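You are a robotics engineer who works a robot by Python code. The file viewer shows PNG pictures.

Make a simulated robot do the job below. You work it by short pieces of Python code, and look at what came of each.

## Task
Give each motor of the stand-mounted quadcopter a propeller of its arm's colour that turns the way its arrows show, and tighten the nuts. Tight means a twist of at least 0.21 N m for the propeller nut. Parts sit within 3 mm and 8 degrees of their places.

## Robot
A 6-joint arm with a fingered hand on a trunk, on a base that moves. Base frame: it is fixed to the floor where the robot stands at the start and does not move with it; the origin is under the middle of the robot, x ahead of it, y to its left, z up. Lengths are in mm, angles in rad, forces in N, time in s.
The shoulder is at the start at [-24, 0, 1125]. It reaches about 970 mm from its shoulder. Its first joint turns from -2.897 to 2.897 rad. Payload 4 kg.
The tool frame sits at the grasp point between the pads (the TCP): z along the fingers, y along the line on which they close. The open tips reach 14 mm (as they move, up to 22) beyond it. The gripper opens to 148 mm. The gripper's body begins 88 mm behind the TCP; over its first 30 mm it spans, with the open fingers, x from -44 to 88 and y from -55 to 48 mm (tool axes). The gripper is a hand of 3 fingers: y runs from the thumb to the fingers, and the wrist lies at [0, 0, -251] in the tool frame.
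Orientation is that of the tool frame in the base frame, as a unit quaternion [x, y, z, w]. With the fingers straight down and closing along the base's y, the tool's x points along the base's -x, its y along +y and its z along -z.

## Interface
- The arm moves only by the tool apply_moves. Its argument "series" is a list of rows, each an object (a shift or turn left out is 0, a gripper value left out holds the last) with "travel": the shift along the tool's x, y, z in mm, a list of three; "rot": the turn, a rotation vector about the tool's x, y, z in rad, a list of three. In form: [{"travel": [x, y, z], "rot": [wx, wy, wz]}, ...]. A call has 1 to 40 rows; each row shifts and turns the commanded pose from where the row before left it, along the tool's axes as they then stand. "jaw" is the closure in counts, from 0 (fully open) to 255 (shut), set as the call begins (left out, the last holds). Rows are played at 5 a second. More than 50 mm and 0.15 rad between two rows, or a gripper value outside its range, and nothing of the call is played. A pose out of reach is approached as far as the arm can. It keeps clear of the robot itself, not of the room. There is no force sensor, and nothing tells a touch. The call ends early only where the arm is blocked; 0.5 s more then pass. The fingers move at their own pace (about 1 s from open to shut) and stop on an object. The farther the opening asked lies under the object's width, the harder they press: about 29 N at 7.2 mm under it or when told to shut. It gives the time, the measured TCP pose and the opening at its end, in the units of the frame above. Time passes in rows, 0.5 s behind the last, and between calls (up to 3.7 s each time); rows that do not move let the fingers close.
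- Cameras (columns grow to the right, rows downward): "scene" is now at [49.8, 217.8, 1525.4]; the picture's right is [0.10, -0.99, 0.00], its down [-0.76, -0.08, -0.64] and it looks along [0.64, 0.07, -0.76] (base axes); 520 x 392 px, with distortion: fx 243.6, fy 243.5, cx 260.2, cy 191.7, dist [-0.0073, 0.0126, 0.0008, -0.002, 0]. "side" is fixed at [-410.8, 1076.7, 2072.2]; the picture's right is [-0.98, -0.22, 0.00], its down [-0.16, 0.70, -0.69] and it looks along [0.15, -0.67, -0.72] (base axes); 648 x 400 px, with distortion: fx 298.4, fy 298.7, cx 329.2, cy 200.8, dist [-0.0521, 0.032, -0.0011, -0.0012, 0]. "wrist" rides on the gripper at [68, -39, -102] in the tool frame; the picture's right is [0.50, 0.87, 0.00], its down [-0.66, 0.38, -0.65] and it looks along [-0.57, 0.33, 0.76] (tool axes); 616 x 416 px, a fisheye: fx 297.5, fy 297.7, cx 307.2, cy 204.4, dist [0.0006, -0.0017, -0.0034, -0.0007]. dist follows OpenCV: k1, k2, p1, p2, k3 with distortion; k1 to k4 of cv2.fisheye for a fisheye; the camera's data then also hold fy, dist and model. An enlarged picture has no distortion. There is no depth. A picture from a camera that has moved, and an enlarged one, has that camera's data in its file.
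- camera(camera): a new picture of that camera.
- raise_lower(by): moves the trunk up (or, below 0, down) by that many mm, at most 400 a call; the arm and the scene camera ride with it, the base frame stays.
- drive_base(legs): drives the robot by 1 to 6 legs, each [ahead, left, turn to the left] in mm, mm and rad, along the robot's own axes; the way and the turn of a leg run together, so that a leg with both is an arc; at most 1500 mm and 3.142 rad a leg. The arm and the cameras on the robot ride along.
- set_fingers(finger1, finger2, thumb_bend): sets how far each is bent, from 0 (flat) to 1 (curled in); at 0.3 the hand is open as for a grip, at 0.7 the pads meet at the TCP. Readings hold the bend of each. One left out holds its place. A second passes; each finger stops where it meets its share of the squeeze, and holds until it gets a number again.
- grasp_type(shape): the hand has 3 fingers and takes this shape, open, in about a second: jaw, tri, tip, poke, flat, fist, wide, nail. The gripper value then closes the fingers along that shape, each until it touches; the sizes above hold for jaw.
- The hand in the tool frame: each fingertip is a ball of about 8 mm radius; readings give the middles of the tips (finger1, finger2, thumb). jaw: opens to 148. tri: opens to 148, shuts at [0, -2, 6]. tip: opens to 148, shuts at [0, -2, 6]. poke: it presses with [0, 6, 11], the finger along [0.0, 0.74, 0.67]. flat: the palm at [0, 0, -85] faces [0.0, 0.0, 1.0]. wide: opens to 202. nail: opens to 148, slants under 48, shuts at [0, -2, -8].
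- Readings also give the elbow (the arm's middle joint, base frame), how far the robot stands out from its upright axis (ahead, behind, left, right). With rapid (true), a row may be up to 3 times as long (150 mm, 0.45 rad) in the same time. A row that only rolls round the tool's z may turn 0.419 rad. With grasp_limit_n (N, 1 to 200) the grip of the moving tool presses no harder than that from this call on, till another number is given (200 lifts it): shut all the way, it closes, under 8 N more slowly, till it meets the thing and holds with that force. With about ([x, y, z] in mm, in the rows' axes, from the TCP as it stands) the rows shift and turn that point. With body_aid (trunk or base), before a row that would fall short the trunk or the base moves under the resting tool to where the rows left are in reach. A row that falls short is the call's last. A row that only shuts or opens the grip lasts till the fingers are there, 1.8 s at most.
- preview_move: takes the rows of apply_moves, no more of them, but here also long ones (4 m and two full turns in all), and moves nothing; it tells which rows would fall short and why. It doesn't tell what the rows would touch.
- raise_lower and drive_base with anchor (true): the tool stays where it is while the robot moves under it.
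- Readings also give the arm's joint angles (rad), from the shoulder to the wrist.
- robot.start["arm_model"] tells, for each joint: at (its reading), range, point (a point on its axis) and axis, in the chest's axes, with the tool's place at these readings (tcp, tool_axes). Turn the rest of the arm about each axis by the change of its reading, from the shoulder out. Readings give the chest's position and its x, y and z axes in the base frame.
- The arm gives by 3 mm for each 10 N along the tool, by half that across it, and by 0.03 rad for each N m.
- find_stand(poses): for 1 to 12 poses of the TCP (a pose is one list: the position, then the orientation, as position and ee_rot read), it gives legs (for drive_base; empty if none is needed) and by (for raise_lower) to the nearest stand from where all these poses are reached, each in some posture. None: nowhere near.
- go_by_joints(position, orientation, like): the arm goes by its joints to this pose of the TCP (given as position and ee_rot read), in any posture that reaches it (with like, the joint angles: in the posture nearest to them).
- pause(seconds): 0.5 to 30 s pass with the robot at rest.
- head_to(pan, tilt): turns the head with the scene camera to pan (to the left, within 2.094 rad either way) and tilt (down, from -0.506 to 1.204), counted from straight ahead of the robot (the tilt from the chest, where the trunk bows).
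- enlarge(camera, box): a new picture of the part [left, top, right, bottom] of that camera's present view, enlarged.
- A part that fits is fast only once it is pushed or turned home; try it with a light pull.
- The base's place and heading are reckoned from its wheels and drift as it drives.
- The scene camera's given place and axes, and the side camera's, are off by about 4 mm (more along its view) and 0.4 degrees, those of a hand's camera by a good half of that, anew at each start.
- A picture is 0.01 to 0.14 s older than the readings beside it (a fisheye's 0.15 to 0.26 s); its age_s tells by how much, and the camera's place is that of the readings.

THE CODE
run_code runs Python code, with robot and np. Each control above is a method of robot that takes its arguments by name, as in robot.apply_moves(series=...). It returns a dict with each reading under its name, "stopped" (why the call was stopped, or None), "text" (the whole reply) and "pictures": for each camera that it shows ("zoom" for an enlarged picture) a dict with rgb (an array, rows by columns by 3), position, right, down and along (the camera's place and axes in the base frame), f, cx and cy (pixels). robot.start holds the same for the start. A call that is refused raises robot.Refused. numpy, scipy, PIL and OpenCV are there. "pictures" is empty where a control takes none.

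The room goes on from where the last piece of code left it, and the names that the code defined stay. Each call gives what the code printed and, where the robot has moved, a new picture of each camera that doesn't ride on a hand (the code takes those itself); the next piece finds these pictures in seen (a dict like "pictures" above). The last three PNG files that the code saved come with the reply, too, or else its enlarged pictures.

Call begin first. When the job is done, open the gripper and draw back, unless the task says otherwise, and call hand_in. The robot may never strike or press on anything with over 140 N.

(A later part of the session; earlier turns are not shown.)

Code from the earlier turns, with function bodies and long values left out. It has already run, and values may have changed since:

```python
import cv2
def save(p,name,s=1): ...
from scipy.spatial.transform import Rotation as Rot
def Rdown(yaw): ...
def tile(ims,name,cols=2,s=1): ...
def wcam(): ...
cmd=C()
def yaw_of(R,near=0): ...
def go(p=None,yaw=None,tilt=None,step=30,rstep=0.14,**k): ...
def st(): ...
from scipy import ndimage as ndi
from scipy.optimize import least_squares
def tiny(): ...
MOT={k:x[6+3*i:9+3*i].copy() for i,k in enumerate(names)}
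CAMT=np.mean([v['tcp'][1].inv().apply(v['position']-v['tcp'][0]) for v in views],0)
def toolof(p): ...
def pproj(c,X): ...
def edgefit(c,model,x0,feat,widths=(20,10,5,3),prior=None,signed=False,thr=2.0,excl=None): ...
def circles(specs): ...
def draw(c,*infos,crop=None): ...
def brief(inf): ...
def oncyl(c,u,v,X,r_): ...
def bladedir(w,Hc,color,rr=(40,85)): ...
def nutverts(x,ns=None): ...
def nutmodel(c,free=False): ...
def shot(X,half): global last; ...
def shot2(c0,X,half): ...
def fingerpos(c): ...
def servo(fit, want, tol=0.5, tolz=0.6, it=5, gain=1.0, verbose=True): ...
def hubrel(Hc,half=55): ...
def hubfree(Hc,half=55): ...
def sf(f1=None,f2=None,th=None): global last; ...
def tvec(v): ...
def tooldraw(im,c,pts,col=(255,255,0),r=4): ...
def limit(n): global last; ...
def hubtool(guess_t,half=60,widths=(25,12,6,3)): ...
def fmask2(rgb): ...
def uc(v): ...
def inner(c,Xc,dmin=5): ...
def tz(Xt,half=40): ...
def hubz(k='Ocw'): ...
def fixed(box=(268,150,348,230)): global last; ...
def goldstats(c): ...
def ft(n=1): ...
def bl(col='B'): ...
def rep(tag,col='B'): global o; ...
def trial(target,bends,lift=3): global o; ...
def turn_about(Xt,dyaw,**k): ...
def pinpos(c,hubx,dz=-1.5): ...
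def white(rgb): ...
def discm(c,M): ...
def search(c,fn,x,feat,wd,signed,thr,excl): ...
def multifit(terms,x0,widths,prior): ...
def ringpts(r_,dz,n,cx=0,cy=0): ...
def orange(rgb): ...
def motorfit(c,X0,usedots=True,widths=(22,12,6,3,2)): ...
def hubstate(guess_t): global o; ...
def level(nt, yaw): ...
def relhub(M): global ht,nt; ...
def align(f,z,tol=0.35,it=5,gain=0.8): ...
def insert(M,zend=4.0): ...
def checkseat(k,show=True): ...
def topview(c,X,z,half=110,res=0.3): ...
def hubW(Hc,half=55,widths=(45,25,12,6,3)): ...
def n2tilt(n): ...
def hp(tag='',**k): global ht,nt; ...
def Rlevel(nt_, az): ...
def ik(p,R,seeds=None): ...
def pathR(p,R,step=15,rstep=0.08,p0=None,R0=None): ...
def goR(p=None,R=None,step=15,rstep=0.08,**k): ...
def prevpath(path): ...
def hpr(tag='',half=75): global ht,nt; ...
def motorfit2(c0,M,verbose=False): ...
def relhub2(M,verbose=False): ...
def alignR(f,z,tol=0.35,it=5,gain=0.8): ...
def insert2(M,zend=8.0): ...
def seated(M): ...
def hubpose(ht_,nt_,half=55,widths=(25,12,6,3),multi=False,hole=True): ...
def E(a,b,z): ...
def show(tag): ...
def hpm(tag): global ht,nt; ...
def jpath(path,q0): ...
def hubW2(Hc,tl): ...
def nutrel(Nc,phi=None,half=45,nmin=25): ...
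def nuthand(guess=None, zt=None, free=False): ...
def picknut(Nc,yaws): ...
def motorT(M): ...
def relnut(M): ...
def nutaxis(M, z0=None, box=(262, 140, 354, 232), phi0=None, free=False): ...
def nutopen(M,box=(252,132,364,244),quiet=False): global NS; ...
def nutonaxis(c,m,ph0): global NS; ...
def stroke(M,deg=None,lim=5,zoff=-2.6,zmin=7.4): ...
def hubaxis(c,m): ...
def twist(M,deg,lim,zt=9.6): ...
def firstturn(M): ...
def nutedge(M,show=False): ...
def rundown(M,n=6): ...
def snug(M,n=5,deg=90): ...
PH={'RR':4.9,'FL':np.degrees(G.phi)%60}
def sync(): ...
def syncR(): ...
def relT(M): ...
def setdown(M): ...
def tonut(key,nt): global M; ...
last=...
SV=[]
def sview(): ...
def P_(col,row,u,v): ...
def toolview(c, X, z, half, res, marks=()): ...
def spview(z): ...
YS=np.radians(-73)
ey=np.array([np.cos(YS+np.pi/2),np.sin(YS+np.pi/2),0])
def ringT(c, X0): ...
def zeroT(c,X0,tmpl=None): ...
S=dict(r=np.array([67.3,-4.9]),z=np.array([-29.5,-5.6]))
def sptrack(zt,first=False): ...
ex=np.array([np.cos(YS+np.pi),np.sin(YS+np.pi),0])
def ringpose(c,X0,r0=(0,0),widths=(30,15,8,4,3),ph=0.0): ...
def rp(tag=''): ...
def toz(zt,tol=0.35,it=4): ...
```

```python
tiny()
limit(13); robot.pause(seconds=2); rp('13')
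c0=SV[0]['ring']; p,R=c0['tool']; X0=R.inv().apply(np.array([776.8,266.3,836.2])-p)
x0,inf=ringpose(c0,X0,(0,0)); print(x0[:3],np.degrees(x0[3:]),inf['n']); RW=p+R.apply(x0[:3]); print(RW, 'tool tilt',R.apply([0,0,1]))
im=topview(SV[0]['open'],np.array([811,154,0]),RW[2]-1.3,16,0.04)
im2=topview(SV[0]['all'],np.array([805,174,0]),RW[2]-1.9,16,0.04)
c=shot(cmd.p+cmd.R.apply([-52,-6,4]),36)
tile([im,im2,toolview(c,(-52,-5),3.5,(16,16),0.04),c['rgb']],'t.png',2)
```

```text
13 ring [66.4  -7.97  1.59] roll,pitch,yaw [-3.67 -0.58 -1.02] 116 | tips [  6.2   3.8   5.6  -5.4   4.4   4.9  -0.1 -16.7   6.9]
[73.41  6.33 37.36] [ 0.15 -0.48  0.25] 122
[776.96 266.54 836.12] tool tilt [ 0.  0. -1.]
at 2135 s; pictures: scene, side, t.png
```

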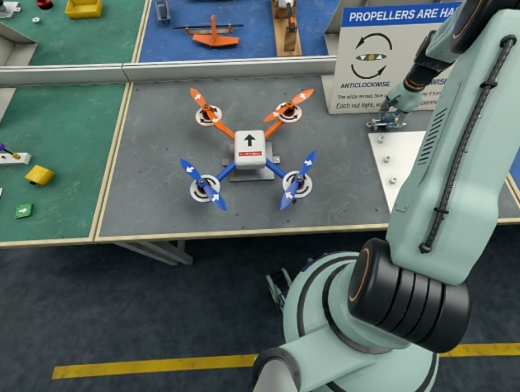

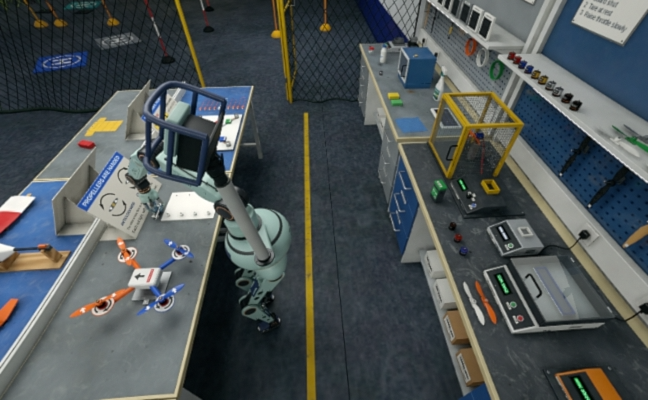

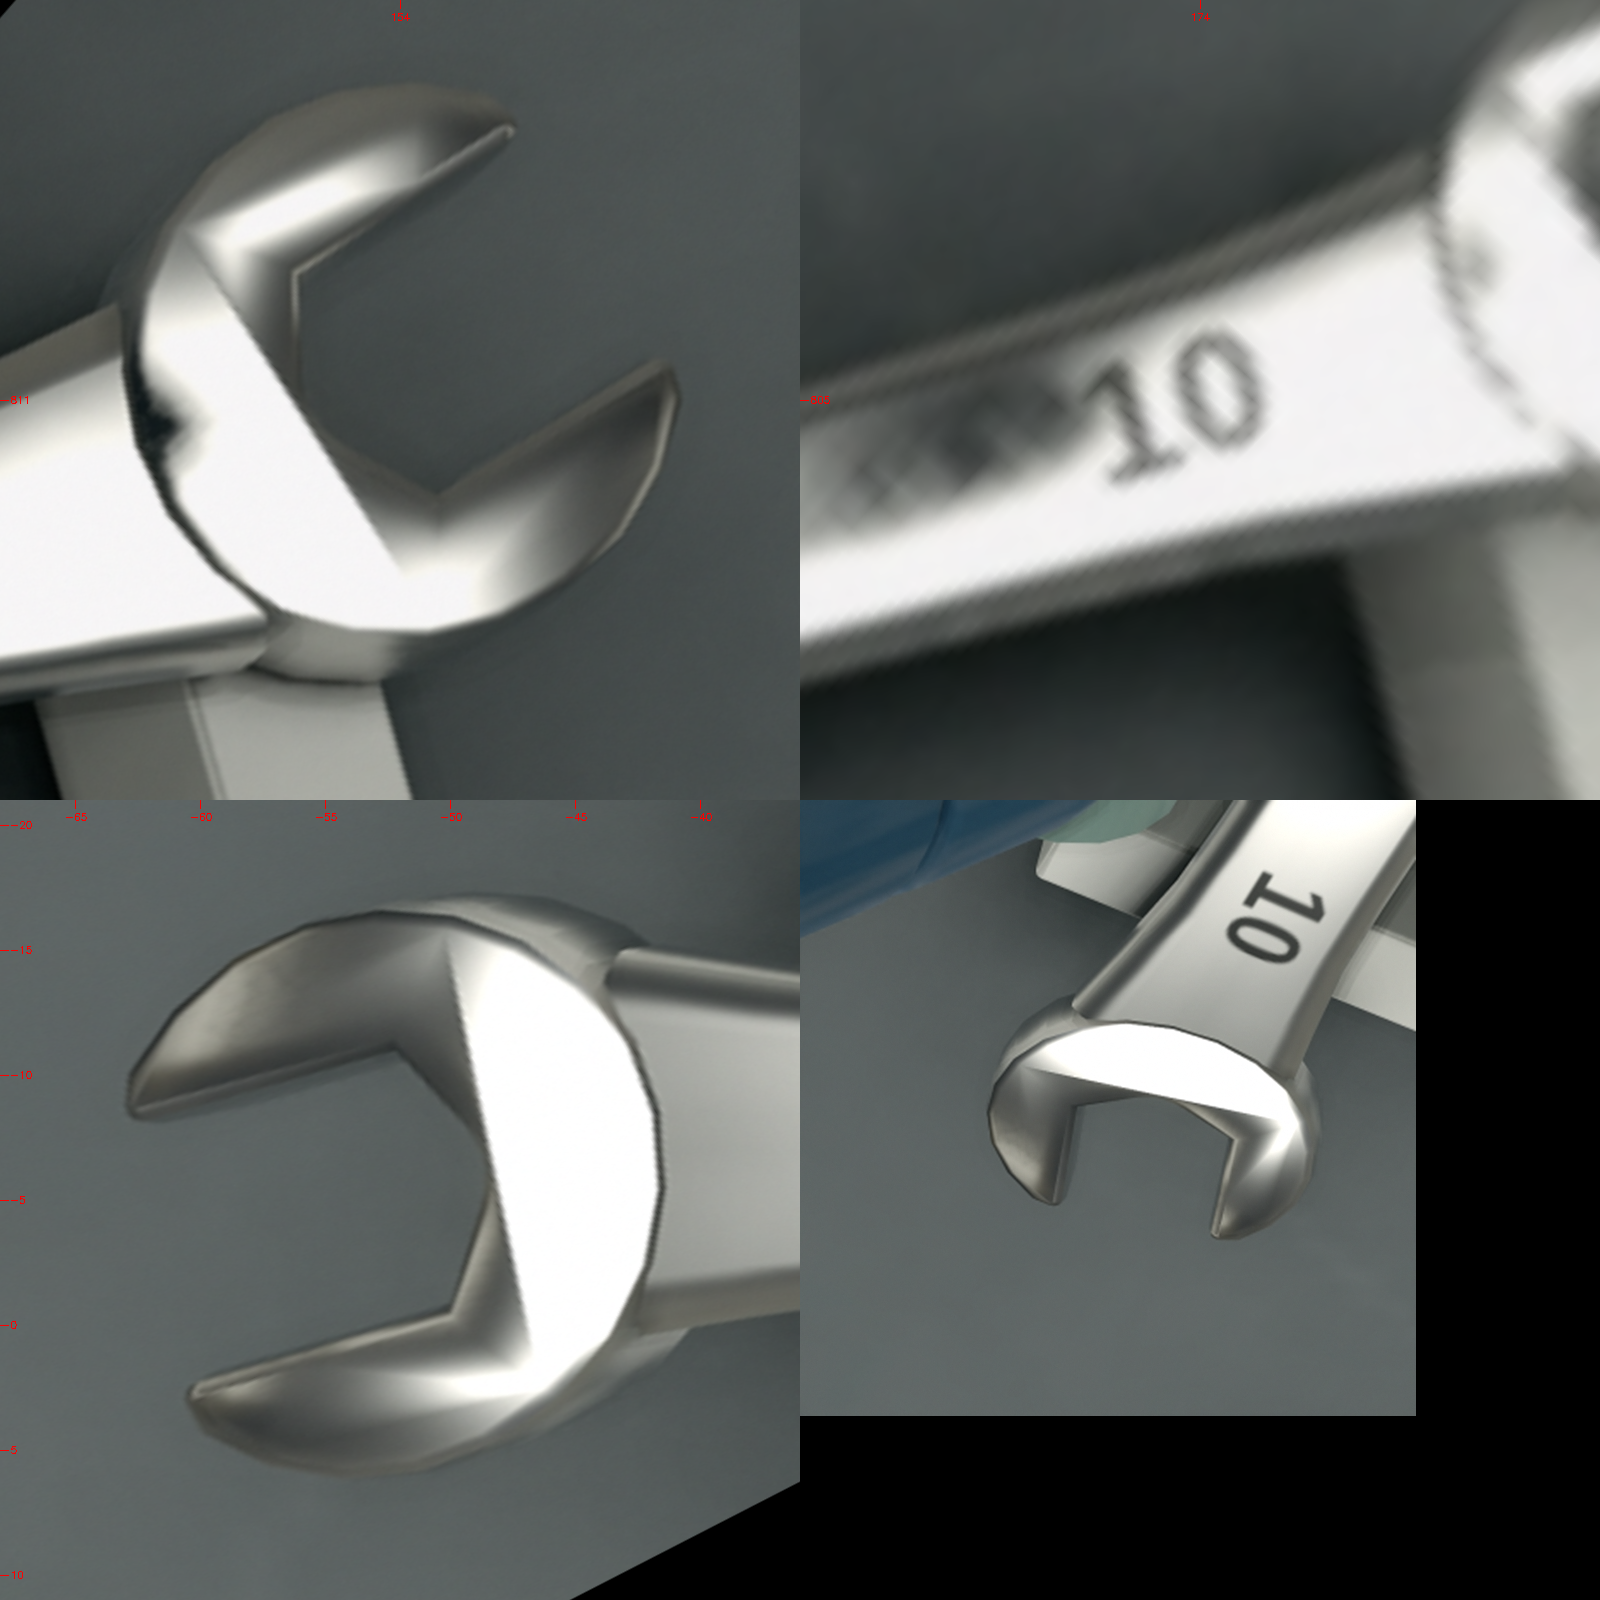

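```python
tiny()
JD=np.array([-np.cos(np.radians(15)),np.sin(np.radians(15)),0]); JN=np.array([JD[1],-JD[0],0])
JAW=np.array([7.5*JD-5.42*JN,-2.95*JD-5.2*JN,-5.9*JD,-2.95*JD+5.2*JN,7.5*JD+5.42*JN])+[0,0,-2.2]
RNG=np.array([119.4,0,-3.5]); TEN=np.array([23.7,-1.1,-1.6])
def spQ(x): return Rot.from_rotvec([0,0,x[5]])*Rot.from_rotvec([0,x[4],0])*Rot.from_rotvec([x[3],0,0])
def spW(c,x,P): p,R=c['tool']; return p+R.apply(x[:3]+spQ(x).apply(P))
def tenimg(c,x,h=(9,6.5),res=0.05):
    A,B_=np.meshgrid(np.arange(-h[0],h[0],res),np.arange(-h[1],h[1],res)); uv=pproj(c,spW(c,x,TEN+np.c_[A.ravel(),B_.ravel(),0*A.ravel()])).astype(np.float32).reshape(*A.shape,2)
    im=np.log(cv2.remap(c['rgb'],uv[...,0],uv[...,1],cv2.INTER_LINEAR,borderMode=cv2.BORDER_REPLICATE).astype(np.float32).mean(2)+10)
    im=ndi.gaussian_filter(im,1.5); return (im-cv2.morphologyEx(im,cv2.MORPH_CLOSE,np.ones((21,21),np.uint8))).astype(np.float32)
def drawjaw(c,x,im=None,col=(0,255,0)):
    im=c['rgb'].copy() if im is None else im; t=np.linspace(0,1,12)[:,None]
    for u,v in pproj(c,spW(c,x,np.vstack([JAW[i]*(1-t)+JAW[i+1]*t for i in range(4)]))): cv2.circle(im,(int(round(u*16)),int(round(v*16))),16,col,-1,cv2.LINE_AA,4)
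    return im
# pose now from the ring and the four clicked corners
cr=S['c']; xr=S['x']; camT=np.array(CAMT,float); pts=np.array([[-62.8,-8.5,3.5],[-52.1,-11.1,3.5],[-50.0,-0.6,3.5],[-60.4,2.6,3.5]])
def rf(x):
    P=x[:3]+spQ(x).apply(JAW[[0,1,3,4]]); P=camT+(P-camT)*((3.5-camT[2])/(P[:,2]-camT[2]))[:,None]
    return np.r_[(P-pts)[:,:2].ravel(),5*(x[:3]+spQ(x).apply(RNG)-xr[:3]),100*(x[3]-xr[3])]
so=least_squares(rf,np.array([-53,-5,5.5,-0.06,0,-0.02])); X=so.x; print(X[:3],np.degrees(X[3:]),so.fun)
t0=tenimg(c,X); S['tm']=t0[65:195,80:280].copy(); S['P']=X.copy()
def sppose(tag='',quiet=False,half=40):
    X=S['P'].copy(); rg=X[:3]+spQ(X).apply(RNG); cr=shot(cmd.p+cmd.R.apply(rg+[0,0,1]),38); p,R=cr['tool']; best=None
    for dy in (0,2.5,-2.5,5,-5):
        o=ringpose(cr,rg+[0,dy,0],(X[3],X[4]),ph=X[5]+0.012)
        if best is None or o[1]['n']>best[1]['n']: best=o
        if best[1]['n']>95: break
    xr,inf=best; c=shot2(cr,spW(cr,X,np.array([[9.,0,-2]]))[0],half)
    for it in range(2):
        r=cv2.matchTemplate(tenimg(c,X),S['tm'],cv2.TM_CCOEFF_NORMED); v,u=np.unravel_index(r.argmax(),r.shape); q=r.max()
        Pt=X[:3]+spQ(X).apply(TEN+[(u-80)*0.05,(v-65)*0.05,0]); d=(Pt-camT)/np.linalg.norm(Pt-camT)
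        def rf(x):
            e=x[:3]+spQ(x).apply(TEN)-camT; return np.r_[e-d*(e@d),x[:3]+spQ(x).apply(RNG)-xr[:3],50*(x[3]-xr[3])]
        X=least_squares(rf,X).x
    S['ok']=inf['n']>50 and q>0.5; S['co'],S['cr'],S['inf']=c,cr,inf
    if S['ok']: S['P']=X
    if not quiet or not S['ok']: print(tag,'jaw',X[:3],'roll,pitch,yaw',np.degrees(X[3:]),'n',inf['n'],'q %.2f'%q,'OK' if S['ok'] else 'LOST')
    return X
X=sppose('now')
tile([drawjaw(S['co'],X),draw(S['cr'],S['inf']),np.repeat(np.clip(255+S['tm']*200,0,255).astype(np.uint8)[...,None],3,2)],'t.png',3)
```

```text
[-52.98  -5.25   4.76] [-3.68 -0.16 -1.2 ] [ 0.16  0.23 -0.15  0.06 -0.06 -0.18 -0.01 -0.13  0.01  0.    0.   -0.01]
now jaw [-52.98  -5.31   4.74] roll,pitch,yaw [-3.66 -0.18 -1.17] n 118 q 1.00 OK
at 2136 s; pictures: scene, side, t.png
```

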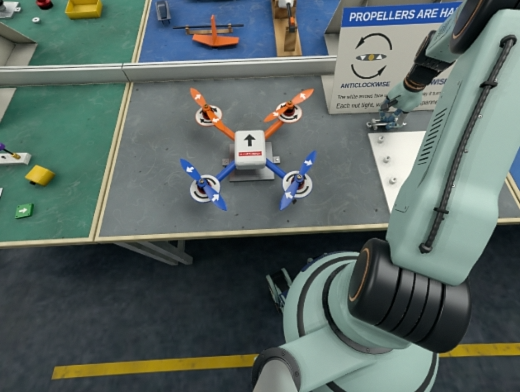

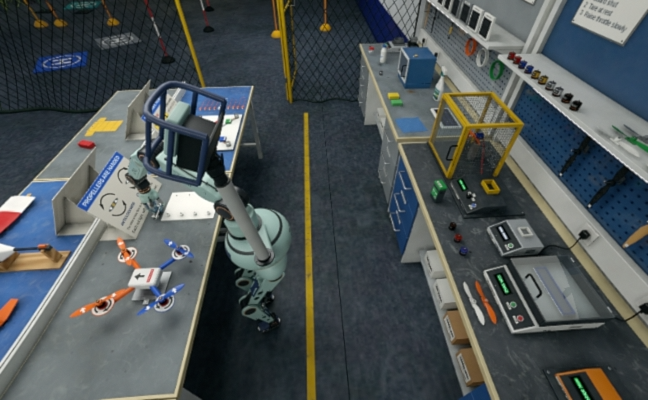

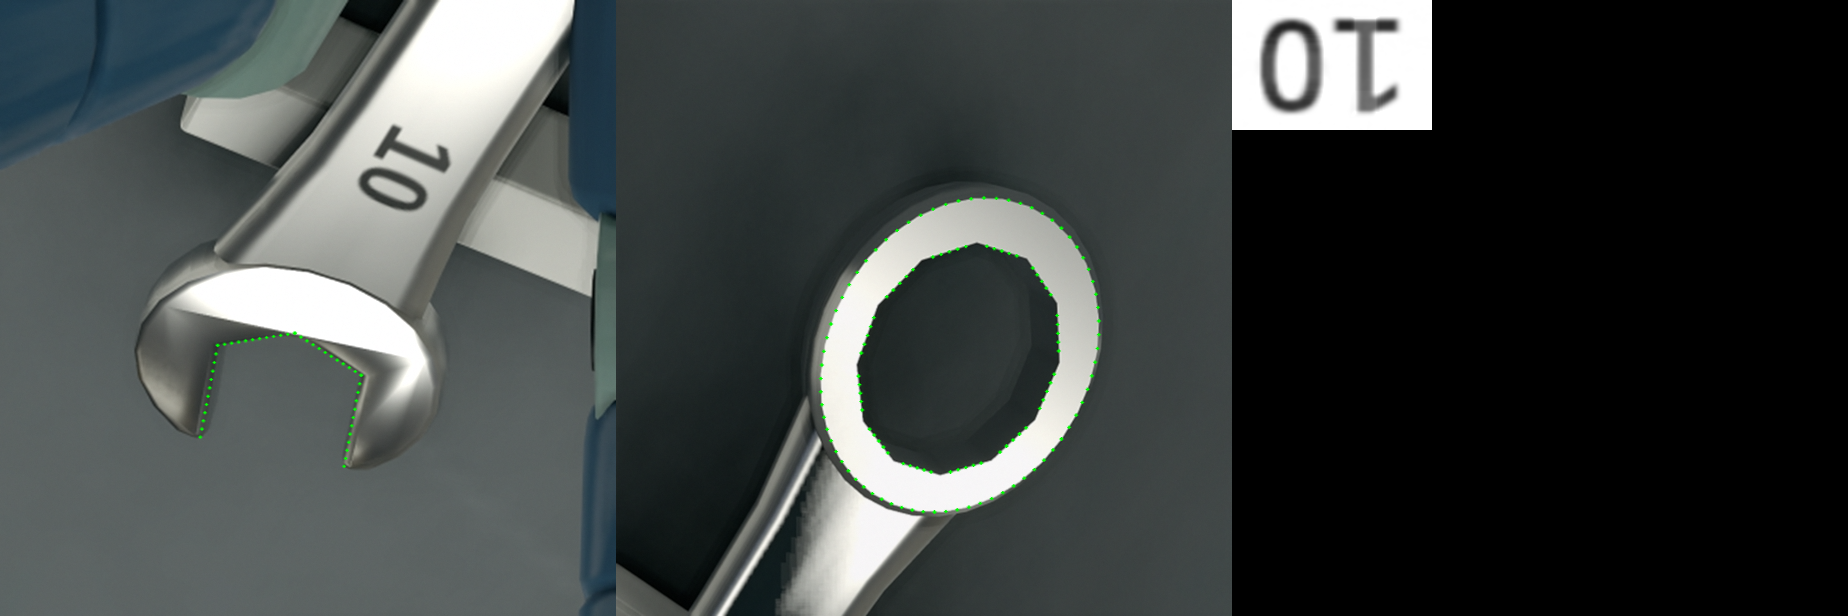

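```python
tiny()
REST=dict(p=cmd.p.copy(),yaw=cmd.yaw,X=S['P'].copy(),read=np.array(last['position']))
go(cmd.p+[0,0,8],step=4); sppose('up')
p0=cmd.p.copy()
for i in range(2):
    go(p0+10*ex,YS+0.12); go(p0-10*ex,YS-0.12)
go(p0,YS); sppose('shaken')
go(p0+[0,0,8]); go(p0); go(p0+[0,0,8]); go(p0); sppose('shaken z'); print(last['opening'],ft().ravel())
im=topview(robot.camera(camera='scene')['pictures']['scene'],np.array([537,608,0]),937,270,0.8); save(im,'t.png')
```

```text
up jaw [-52.98  -5.31   4.76] roll,pitch,yaw [-3.82 -0.15 -1.16] n 118 q 1.00 OK
shaken jaw [-52.95  -5.25   4.69] roll,pitch,yaw [-3.84 -0.24 -1.21] n 118 q 1.00 OK
shaken z jaw [-52.95  -5.25   4.67] roll,pitch,yaw [-3.73 -0.28 -1.21] n 115 q 1.00 OK
9.1 [  6.2   3.8   5.6  -5.4   4.4   4.9  -0.1 -16.7   6.9]
at 2144 s; pictures: scene, side, t.png
```

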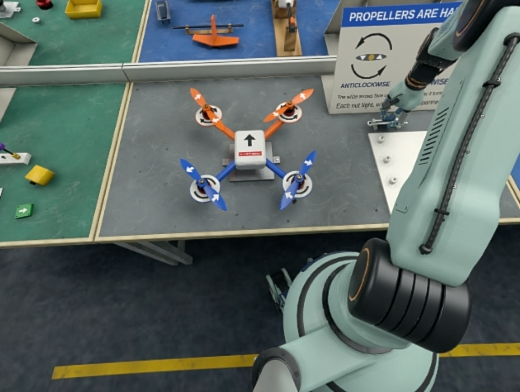

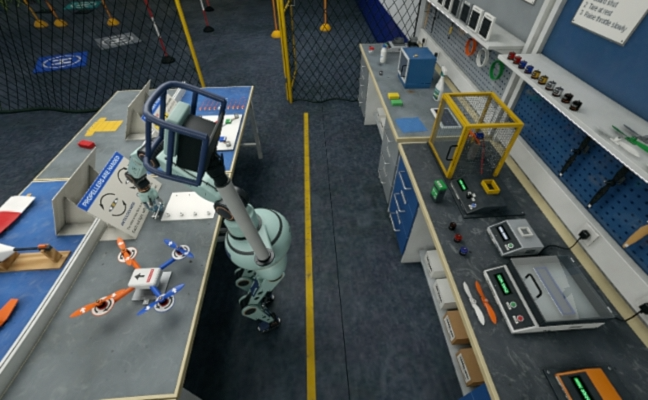

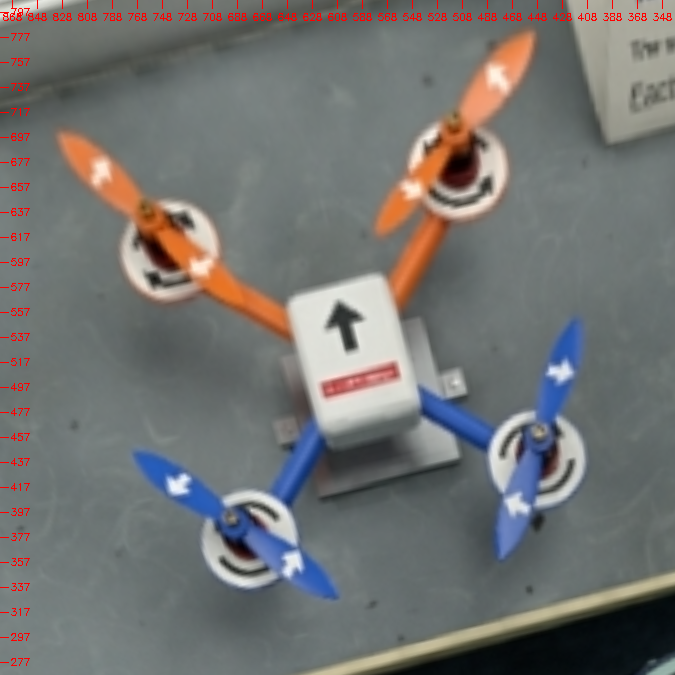

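```python
tiny()
HUB=9.2   # nut bottom above the dots' plane
def jawdir(psi): return Rdown(psi-np.pi).apply(JD)
def tpose(N,psi,X=None):
    X=S['P'] if X is None else X; R=Rdown(psi-np.pi)*spQ(X).inv(); return N-R.apply(X[:3]),R
def spgo(N,psi,step=20,rstep=0.1):
    p,R=tpose(np.array(N,float),psi); goR(p,R,step=step,rstep=rstep); S['N']=np.array(N,float); S['psi']=psi
go(cmd.p+[0,0,40],step=15); go(cmd.p-40*ey+[0,0,100],step=25); sppose('high')
M=np.array(MOT['RR'],float); psi=np.radians(109.9)
spgo(M+[0,0,65]-17*jawdir(psi),psi,step=25); robot.pause(seconds=0.5); st(); sppose('over')
spgo(M+[0,0,32]-17*jawdir(psi),psi,step=10); X=sppose('hover'); st()
c=shot2(S['cr'],M-[0,0,14],112); m,inf=motorfit(c,M,usedots=False); print(m-M,inf['n'])
c3=shot2(S['cr'],M+[0,0,14],36)
tile([draw(c,inf),drawjaw(c3,X),S['cr']['w']['rgb']],'t.png',3)
```

```text
high jaw [-52.95  -5.25   4.71] roll,pitch,yaw [-3.75 -0.19 -1.21] n 116 q 0.99 OK
p [ 429.6  522.5 1000.4] yaw -1.245 err [0.51 2.02 0.26] mrad [-8.1 -1.1 -0.4] open 9.1 q6 0.471 chest z 1129.8
over jaw [-52.87  -5.19   4.61] roll,pitch,yaw [-3.33 -0.45 -1.14] n 93 q 0.99 OK
hover jaw [-52.87  -5.11   4.47] roll,pitch,yaw [-5.78 -0.54 -1.1 ] n 107 q 0.98 OK
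p [430.7 521.8 965.1] yaw -1.243 err [ 1.72  1.46 -2.24] mrad [-3.6 -4.2 -3.3] open 9.1 q6 0.457 chest z 1129.8
[-1.17  0.39  0.5 ] [23]
at 2154 s; pictures: scene, side, t.png
```

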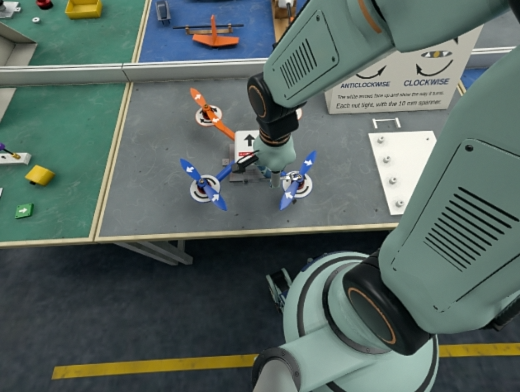

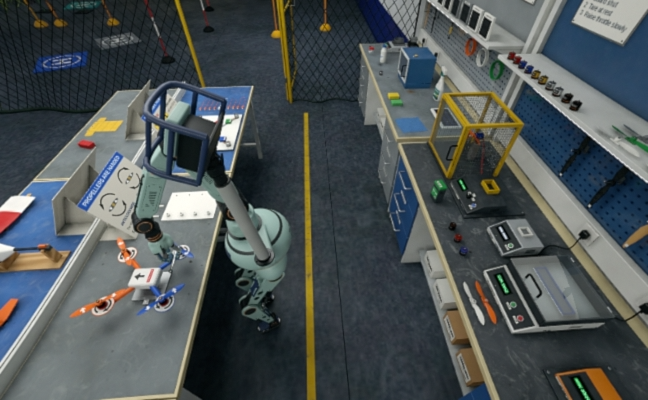

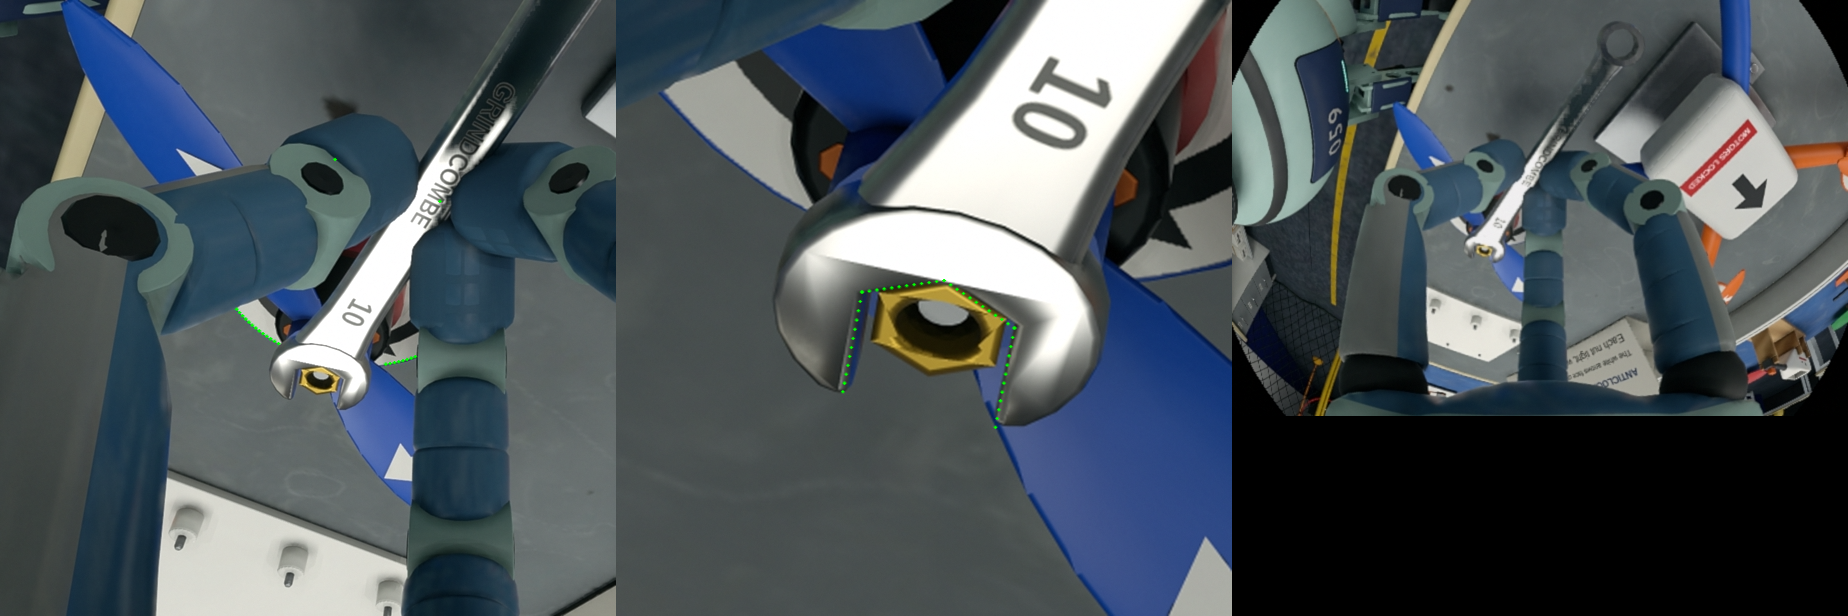

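```python
tiny()
a=draw(S['cr'],S['inf'])
HEADP=np.array([8*JD-6.5*JN,4*JD-10*JN,-2*JD-11.5*JN,-8*JD-10.5*JN,[14,-9.5,0],[40,-7.5,0],[40,5.5,0],[13,7.5,0],-8*JD+10.5*JN,-2*JD+11.5*JN,4*JD+10*JN,8*JD+6.5*JN,7.8*JD+5.0*JN,-2.8*JD+4.9*JN,-5.6*JD,-2.8*JD-4.9*JN,7.8*JD-5.0*JN])
def spmask(c,X):
    m=np.zeros(c['rgb'].shape[:2],np.uint8)
    for z in (-2.3,-1,0,1,2.3): cv2.fillPoly(m,[np.round(pproj(c,spW(c,X,HEADP+[0,0,z]))).astype(np.int32)],1)
    return ndi.binary_dilation(m>0,iterations=2)
def nuttop(c,X,T0,phi,sz=0.02,widths=(30,14,7,4),hub=True):
    ex=spmask(c,X); a=np.arange(7)*np.pi/3; t=np.linspace(.15,.85,12)[:,None]
    th=np.linspace(0,2*np.pi,90,endpoint=False); E=np.c_[np.cos(th),np.sin(th),0*th]; TE=np.c_[-np.sin(th),np.cos(th),0*th]
    v=T0-c['position']; v[2]=0; v/=np.linalg.norm(v)
    def mod(x0):
        keep=[i for i in range(6) if np.array([np.cos(x0[3]+a[i]+np.pi/6),np.sin(x0[3]+a[i]+np.pi/6),0])@v>-0.3]
        hk=(E@v<0.2)
        def fn(x):
            V=5.7*np.c_[np.cos(a+x[3]),np.sin(a+x[3]),0*a]+x[:3]-[0,0,0.2]
            P=np.vstack([V[i]*(1-t)+V[i+1]*t for i in keep]); T=np.repeat(np.diff(V,axis=0)[keep],12,0)
            return P,T
        return fn
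    x0=np.r_[T0,phi]; rgb=c['rgb'].astype(float); g=ndi.gaussian_filter(np.clip((np.minimum(rgb[...,0],rgb[...,1])-rgb[...,2])/(rgb[...,0]+15),0,1),0.7)*150
    F=np.dstack([g,np.log(rgb[...,1]+10)*40,np.log(rgb[...,2]+10)*40])
    return edgefit(c,mod,x0,F,widths,prior=(x0,np.array([5,5,sz,0.3])),thr=3,excl=ex)
def look(tag='',sz=0.02,widths=(30,14,7,4)):
    X=sppose(quiet=True); c=shot2(S['cr'],S['T']-[0,0,2],30); p,R=c['tool']
    x,inf=nuttop(c,X,S['T'].copy(),S['phi'],sz,widths); S['cn'],S['ni']=c,inf
    Rs=R*spQ(X); Nw=p+R.apply(X[:3]); d=Rs.inv().apply(x[:3]-[0,0,4]-Nw); jd=Rs.apply(JD); ja=np.arctan2(jd[1],jd[0]); dphi=(np.degrees(x[3]-ja)+30)%60-30
    S['d']=np.array([d@JD,d@JN,d[2]]); S['dphi']=dphi; S['ja']=ja; S['Rs']=Rs; S['x4']=x
    if inf['n']>=15: S['phi']=x[3]
    up=Rs.apply([0,0,-1.])
    print(tag,'nut ahead,side,below',S['d'],'dphi %.1f phi %.1f jaw %.1f n %d'%(dphi,np.degrees(x[3])%60,np.degrees(ja),inf['n']),'| hand',X[:3],np.degrees(X[3:]),'tilt %.1f'%np.degrees(np.arccos(up[2])),'' if S['ok'] else 'LOST')
    return S['d']
def lookimg(): return drawjaw(S['cn'],S['P'],draw(S['cn'],S['ni']),(255,0,255))
S['T']=M+[0,0,HUB+8]; S['phi']=np.radians(PH['RR'])
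robot.pause(seconds=0.5); p,R=toolof(wcam()); cmd.p=np.array(p); cmd.R=R; cmd.yaw=yaw_of(R,cmd.yaw)
spgo(M+[0,0,22]-17*jawdir(psi),psi,step=5); look('22'); b=lookimg()
spgo(M+[0,0,HUB+5.5]-17*jawdir(psi),psi,step=4); look('low'); look('free z',sz=5); print(S['x4'][:3]-S['T'])
tile([a,b,lookimg()],'t.png',3)
```

```text
22 nut ahead,side,below [16.12 -0.49  9.18] dphi -1.2 phi 3.8 jaw -55.0 n 33 | hand [-52.86  -5.08   4.46] [-7.26 -0.58 -1.05] tilt 1.4 
low nut ahead,side,below [16.82  0.28  2.35] dphi -0.8 phi 4.2 jaw -55.0 n 42 | hand [-52.85  -5.1    4.4 ] [-6.93 -0.6  -1.06] tilt 0.3 
free z nut ahead,side,below [16.    0.39  1.7 ] dphi -0.8 phi 4.2 jaw -55.0 n 43 | hand [-52.86  -5.08   4.47] [-7.04 -0.59 -1.06] tilt 0.2 
[0.67 1.54 0.59]
at 2158 s; pictures: scene, side, t.png
```

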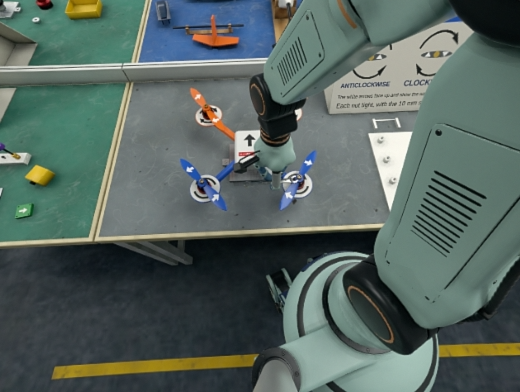

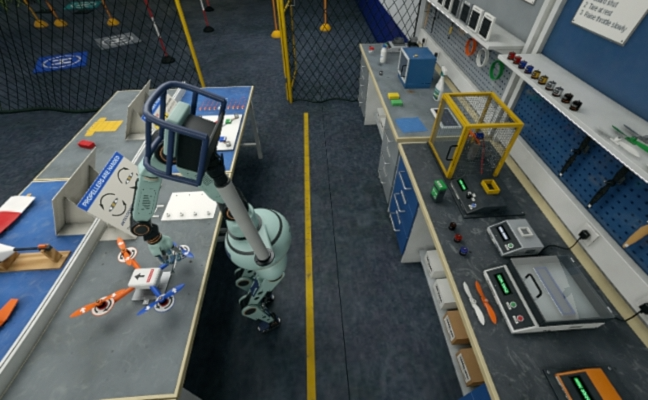

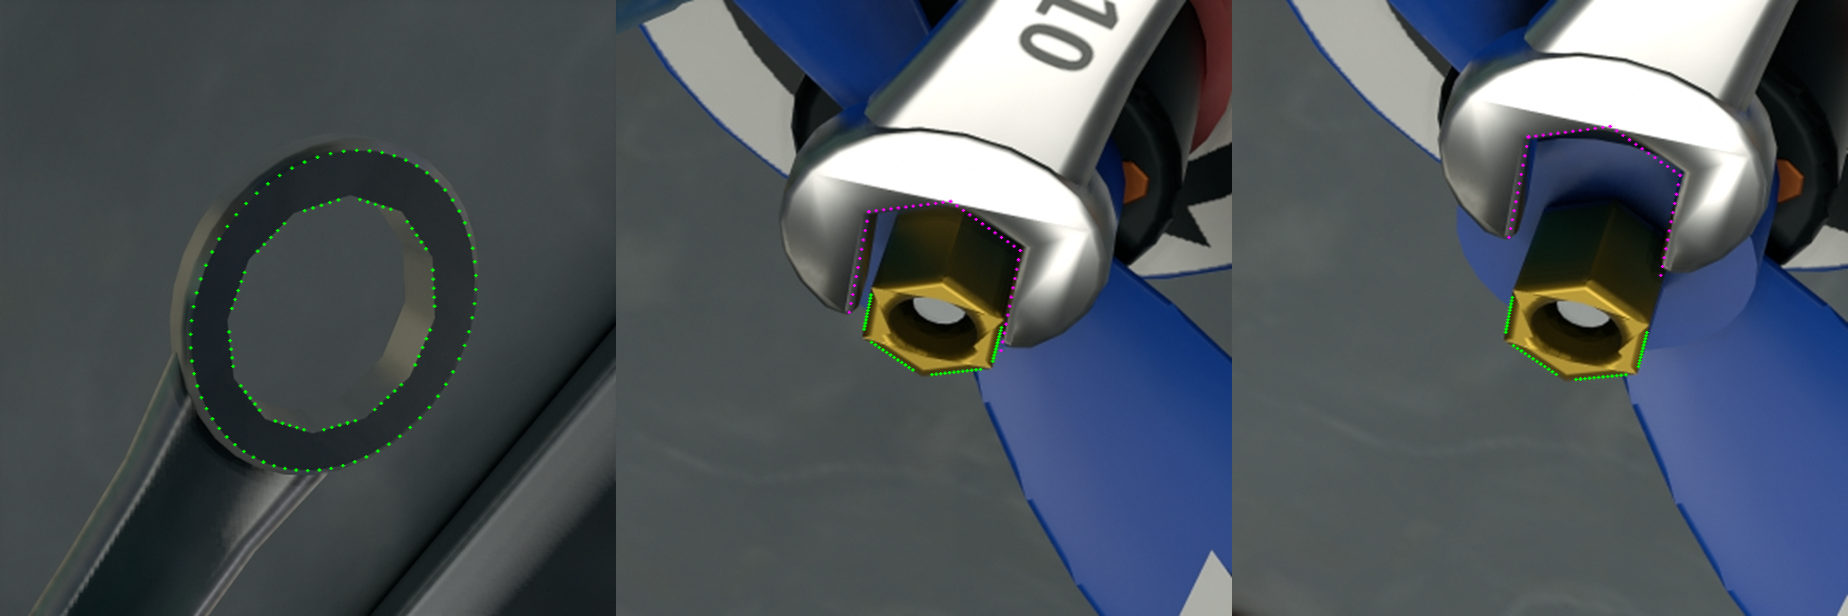

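```python
tiny()
RT=7.0
def ringpose(c,X0,r0=(0,0),widths=(30,15,8,4,3),ph=0.0,T_=None):
    p,R=c['tool']; th=np.linspace(0,2*np.pi,72,endpoint=False); E=np.c_[np.cos(th),np.sin(th),0*th]; T=np.c_[-np.sin(th),np.cos(th),0*th]
    a=np.arange(13)*np.pi/6; V=5.63*np.c_[np.cos(a),np.sin(a),0*a]; t=np.linspace(.2,.8,5)[:,None]
    P12=np.vstack([V[i]*(1-t)+V[i+1]*t for i in range(12)]); T12=np.repeat(np.diff(V,axis=0),5,0)
    def mod(x0):
        PB=P12[5:25]+[0,0,T_ or RT]; PP=np.vstack([7.62*E,P12,PB,PB]); TT=np.vstack([T,T12,T12[5:25],T12[5:25]])
        def fn(x):
            Q=Rot.from_rotvec([x[3],x[4],0])*Rot.from_rotvec([0,0,x[5]]); return p+R.apply(x[:3]+Q.apply(PP)),R.apply(Q.apply(TT))
        return fn
    x0=np.r_[X0,r0,ph]; g=np.log(c['rgb'].astype(float)+15)*60
    return edgefit(c,mod,x0,g,widths,prior=(x0,np.array([5,5,3,.5,.05,.5])),thr=1.0)
ims=[]
c0=SV[0]['ring']
for T_ in (6,6.5,7,7.5):
    x,inf=ringpose(c0,x0[:3],x0[3:5],widths=(8,4,3),ph=x0[5],T_=T_); print(T_,x[:3],np.degrees(x[3:]),inf['n'],inf['rms'])
    if T_==7: ims.append(draw(c0,inf))
X=S['P']; rg=X[:3]+spQ(X).apply(RNG)
for r in (-0.06,-0.12):
    x,inf=ringpose(S['cr'],rg,(r,X[4]),ph=X[5]+0.012); print(x[:3],np.degrees(x[3:]),inf['n'],inf['rms']); ims.append(draw(S['cr'],inf))
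tile(ims,'t.png',3)
```

```text
6 [73.38  6.07 36.65] [ 2.34 -0.78  0.7 ] 137 0.5839442161656735
6.5 [73.4   6.21 37.02] [ 0.99 -0.59  0.4 ] 148 0.28808754473895093
7 [73.42  6.36 37.47] [-0.27 -0.36  0.26] 154 0.2442649971739761
7.5 [73.43  6.5  37.86] [-1.39 -0.12  0.24] 148 0.45184896246139994
[66.53 -7.87  1.65] [-3.75 -0.7  -1.27] 133 0.6757695252298433
[66.53 -7.62  2.91] [-20.53  -0.74  -0.87] 95 0.6616161175494887
at 2158 s; pictures: t.png
```

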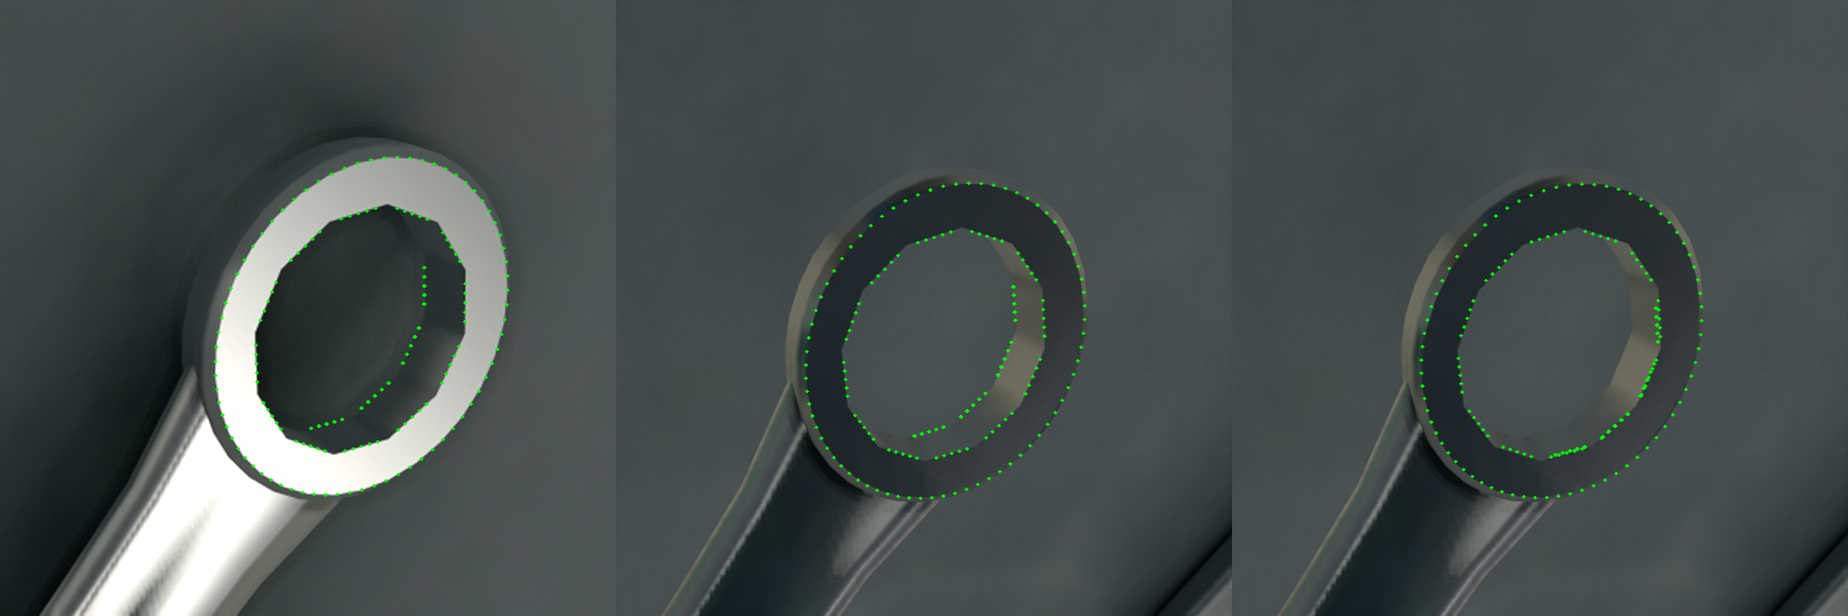

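```python
tiny()
def ringpose(c,X0,r0=(0,0),ph=0.0):
    p,R=c['tool']; th=np.linspace(0,2*np.pi,72,endpoint=False); E=np.c_[np.cos(th),np.sin(th),0*th]; T=np.c_[-np.sin(th),np.cos(th),0*th]
    a=np.arange(13)*np.pi/6; V=5.63*np.c_[np.cos(a),np.sin(a),0*a]; t=np.linspace(.2,.8,5)[:,None]
    P12=np.vstack([V[i]*(1-t)+V[i+1]*t for i in range(12)]); T12=np.repeat(np.diff(V,axis=0),5,0); PB=P12[5:25]+[0,0,6.95]
    def mk_(PP,TT):
        def fn(x):
            Q=Rot.from_rotvec([x[3],x[4],0])*Rot.from_rotvec([0,0,x[5]]); return p+R.apply(x[:3]+Q.apply(PP)),R.apply(Q.apply(TT))
        return lambda x0:fn
    x0=np.r_[X0,r0,ph]; g=np.log(c['rgb'].astype(float)+15)*60
    x1,_=edgefit(c,mk_(np.vstack([7.62*E,P12]),np.vstack([T,T12])),x0,g,(30,15,7),prior=(x0,np.array([5,5,1,.003,.005,.05])),thr=1.0)
    return edgefit(c,mk_(np.vstack([7.62*E,P12,PB,PB]),np.vstack([T,T12,T12[5:25],T12[5:25]])),x1,g,(9,5,3),prior=(x1,np.array([5,5,3,.1,.05,.5])),thr=1.0)
S['P'][3]=np.radians(-3.75)
def move(ahead=0,side=0,down=0,dpsi=0,step=1.5):
    # shift the jaw in its own axes, keep the spanner level
    psi=S['psi']+dpsi; Rs=Rdown(S['psi']-np.pi); N=cmd.p+cmd.R.apply(S['P'][:3])+Rs.apply(ahead*JD+side*JN+[0,0,down]); spgo(N,psi,step=step,rstep=0.03)
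look('a'); move(); d=look('level')
move(ahead=d[0]-14.5,side=d[1],down=d[2]-0.9,dpsi=np.radians(S['dphi'])); d=look('14.5'); a=lookimg()
tile([a],'t.png',3)
```

```text
a nut ahead,side,below [16.88  0.45  1.78] dphi -0.9 phi 4.2 jaw -54.9 n 46 | hand [-52.85  -5.11   4.63] [-3.84 -0.32 -1.19] tilt 3.4 
level nut ahead,side,below [16.37 -0.44  1.44] dphi -1.0 phi 4.0 jaw -55.0 n 43 | hand [-52.87  -5.1    4.66] [-3.78 -0.3  -1.19] tilt 0.2 
14.5 nut ahead,side,below [14.42 -0.32  1.16] dphi -0.1 phi 4.0 jaw -55.8 n 39 | hand [-52.84  -5.11   4.62] [-3.69 -0.32 -1.2 ] tilt 0.4
at 2160 s; pictures: scene, side, t.png
```

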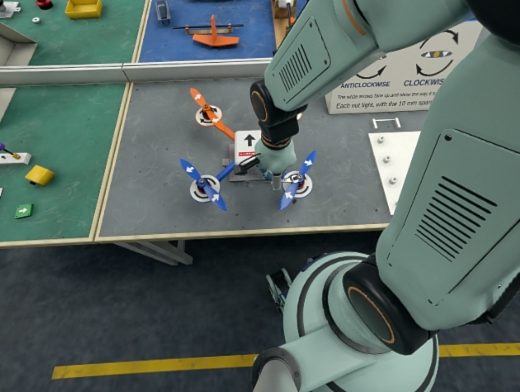

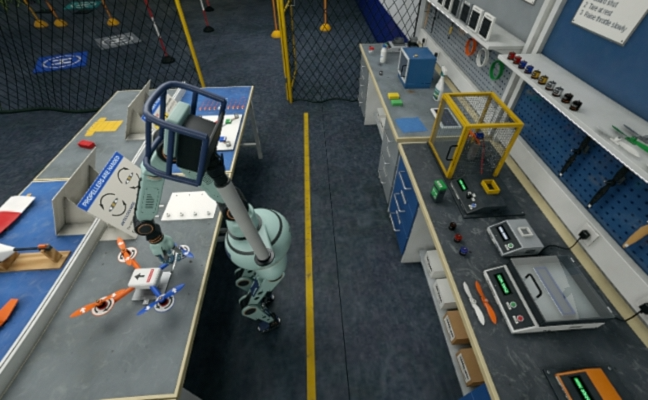

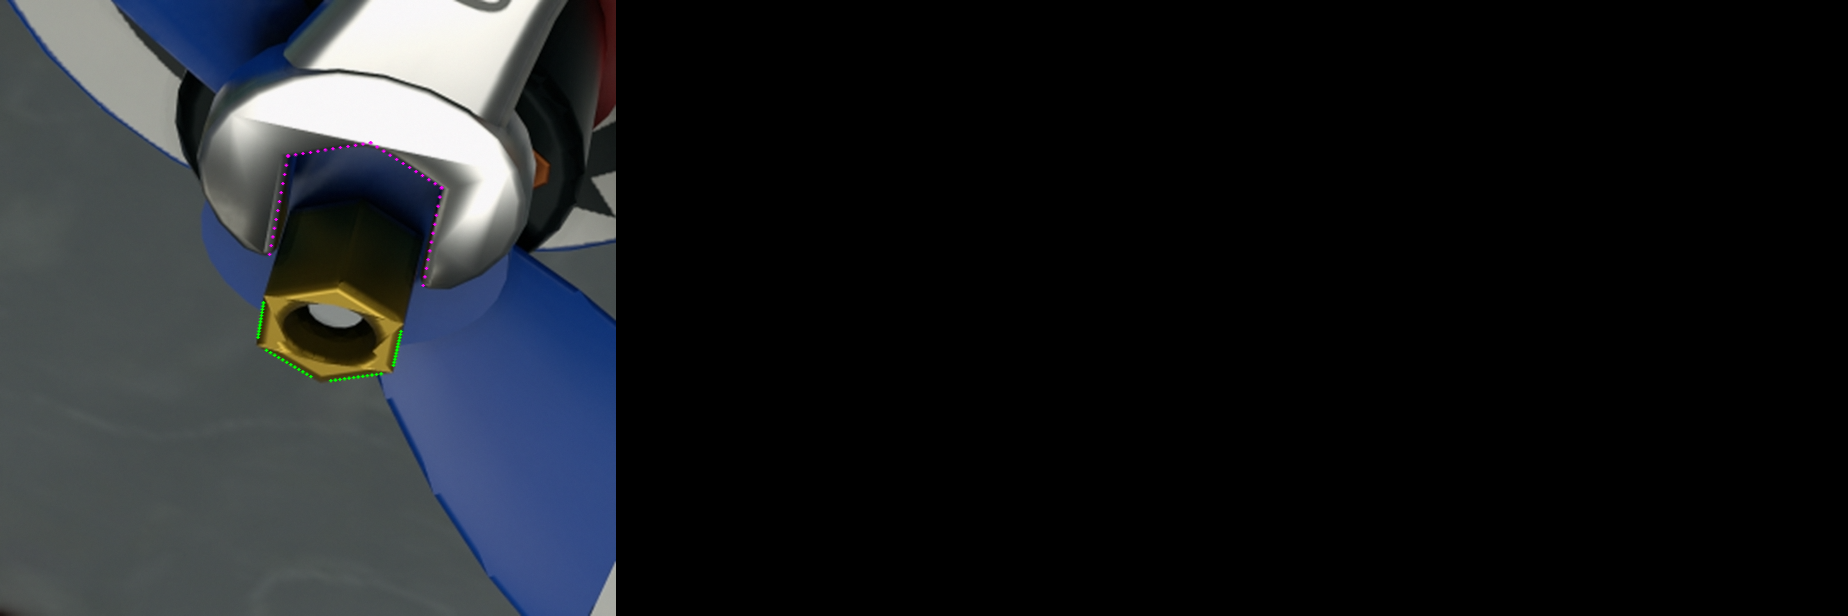

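```python
tiny()
def slidein(targets=(11.5,9.3,6.5,3.5,1.5),zoff=0.5):
    ims=[]; X0=S['P'].copy(); d=S['d']
    for t in targets:
        move(ahead=d[0]-t,side=0.7*d[1],down=np.clip(0.5*(d[2]-zoff),-0.5,0.5) if t>8 else 0); d=look('%.1f'%t,widths=(18,9,5,3))
        if t>10:
            for k in range(3):
                if abs(d[1])<0.3: break
                move(side=0.7*d[1]); d=look('  side',widths=(18,9,5,3))
        ims.append(lookimg()[80:480,130:530])
        if not S['ok'] or S['ni']['n']<12 or np.abs(S['P'][:3]-X0[:3]).max()>0.9 or d[0]>t+2: print('halt'); break
    return ims
ims=slidein()
tile(ims,'t.png',3)
```

```text
11.5 nut ahead,side,below [11.6   0.02  0.8 ] dphi -0.7 phi 4.0 jaw -55.3 n 42 | hand [-52.82  -4.61   4.56] [-3.83 -0.43 -1.67] tilt 0.1 
9.3 nut ahead,side,below [ 9.74 -0.05  0.34] dphi -0.8 phi 3.8 jaw -55.4 n 37 | hand [-52.78  -4.14   5.07] [-3.77  0.19 -2.16] tilt 0.5 
halt
at 2163 s; pictures: scene, side, t.png
```

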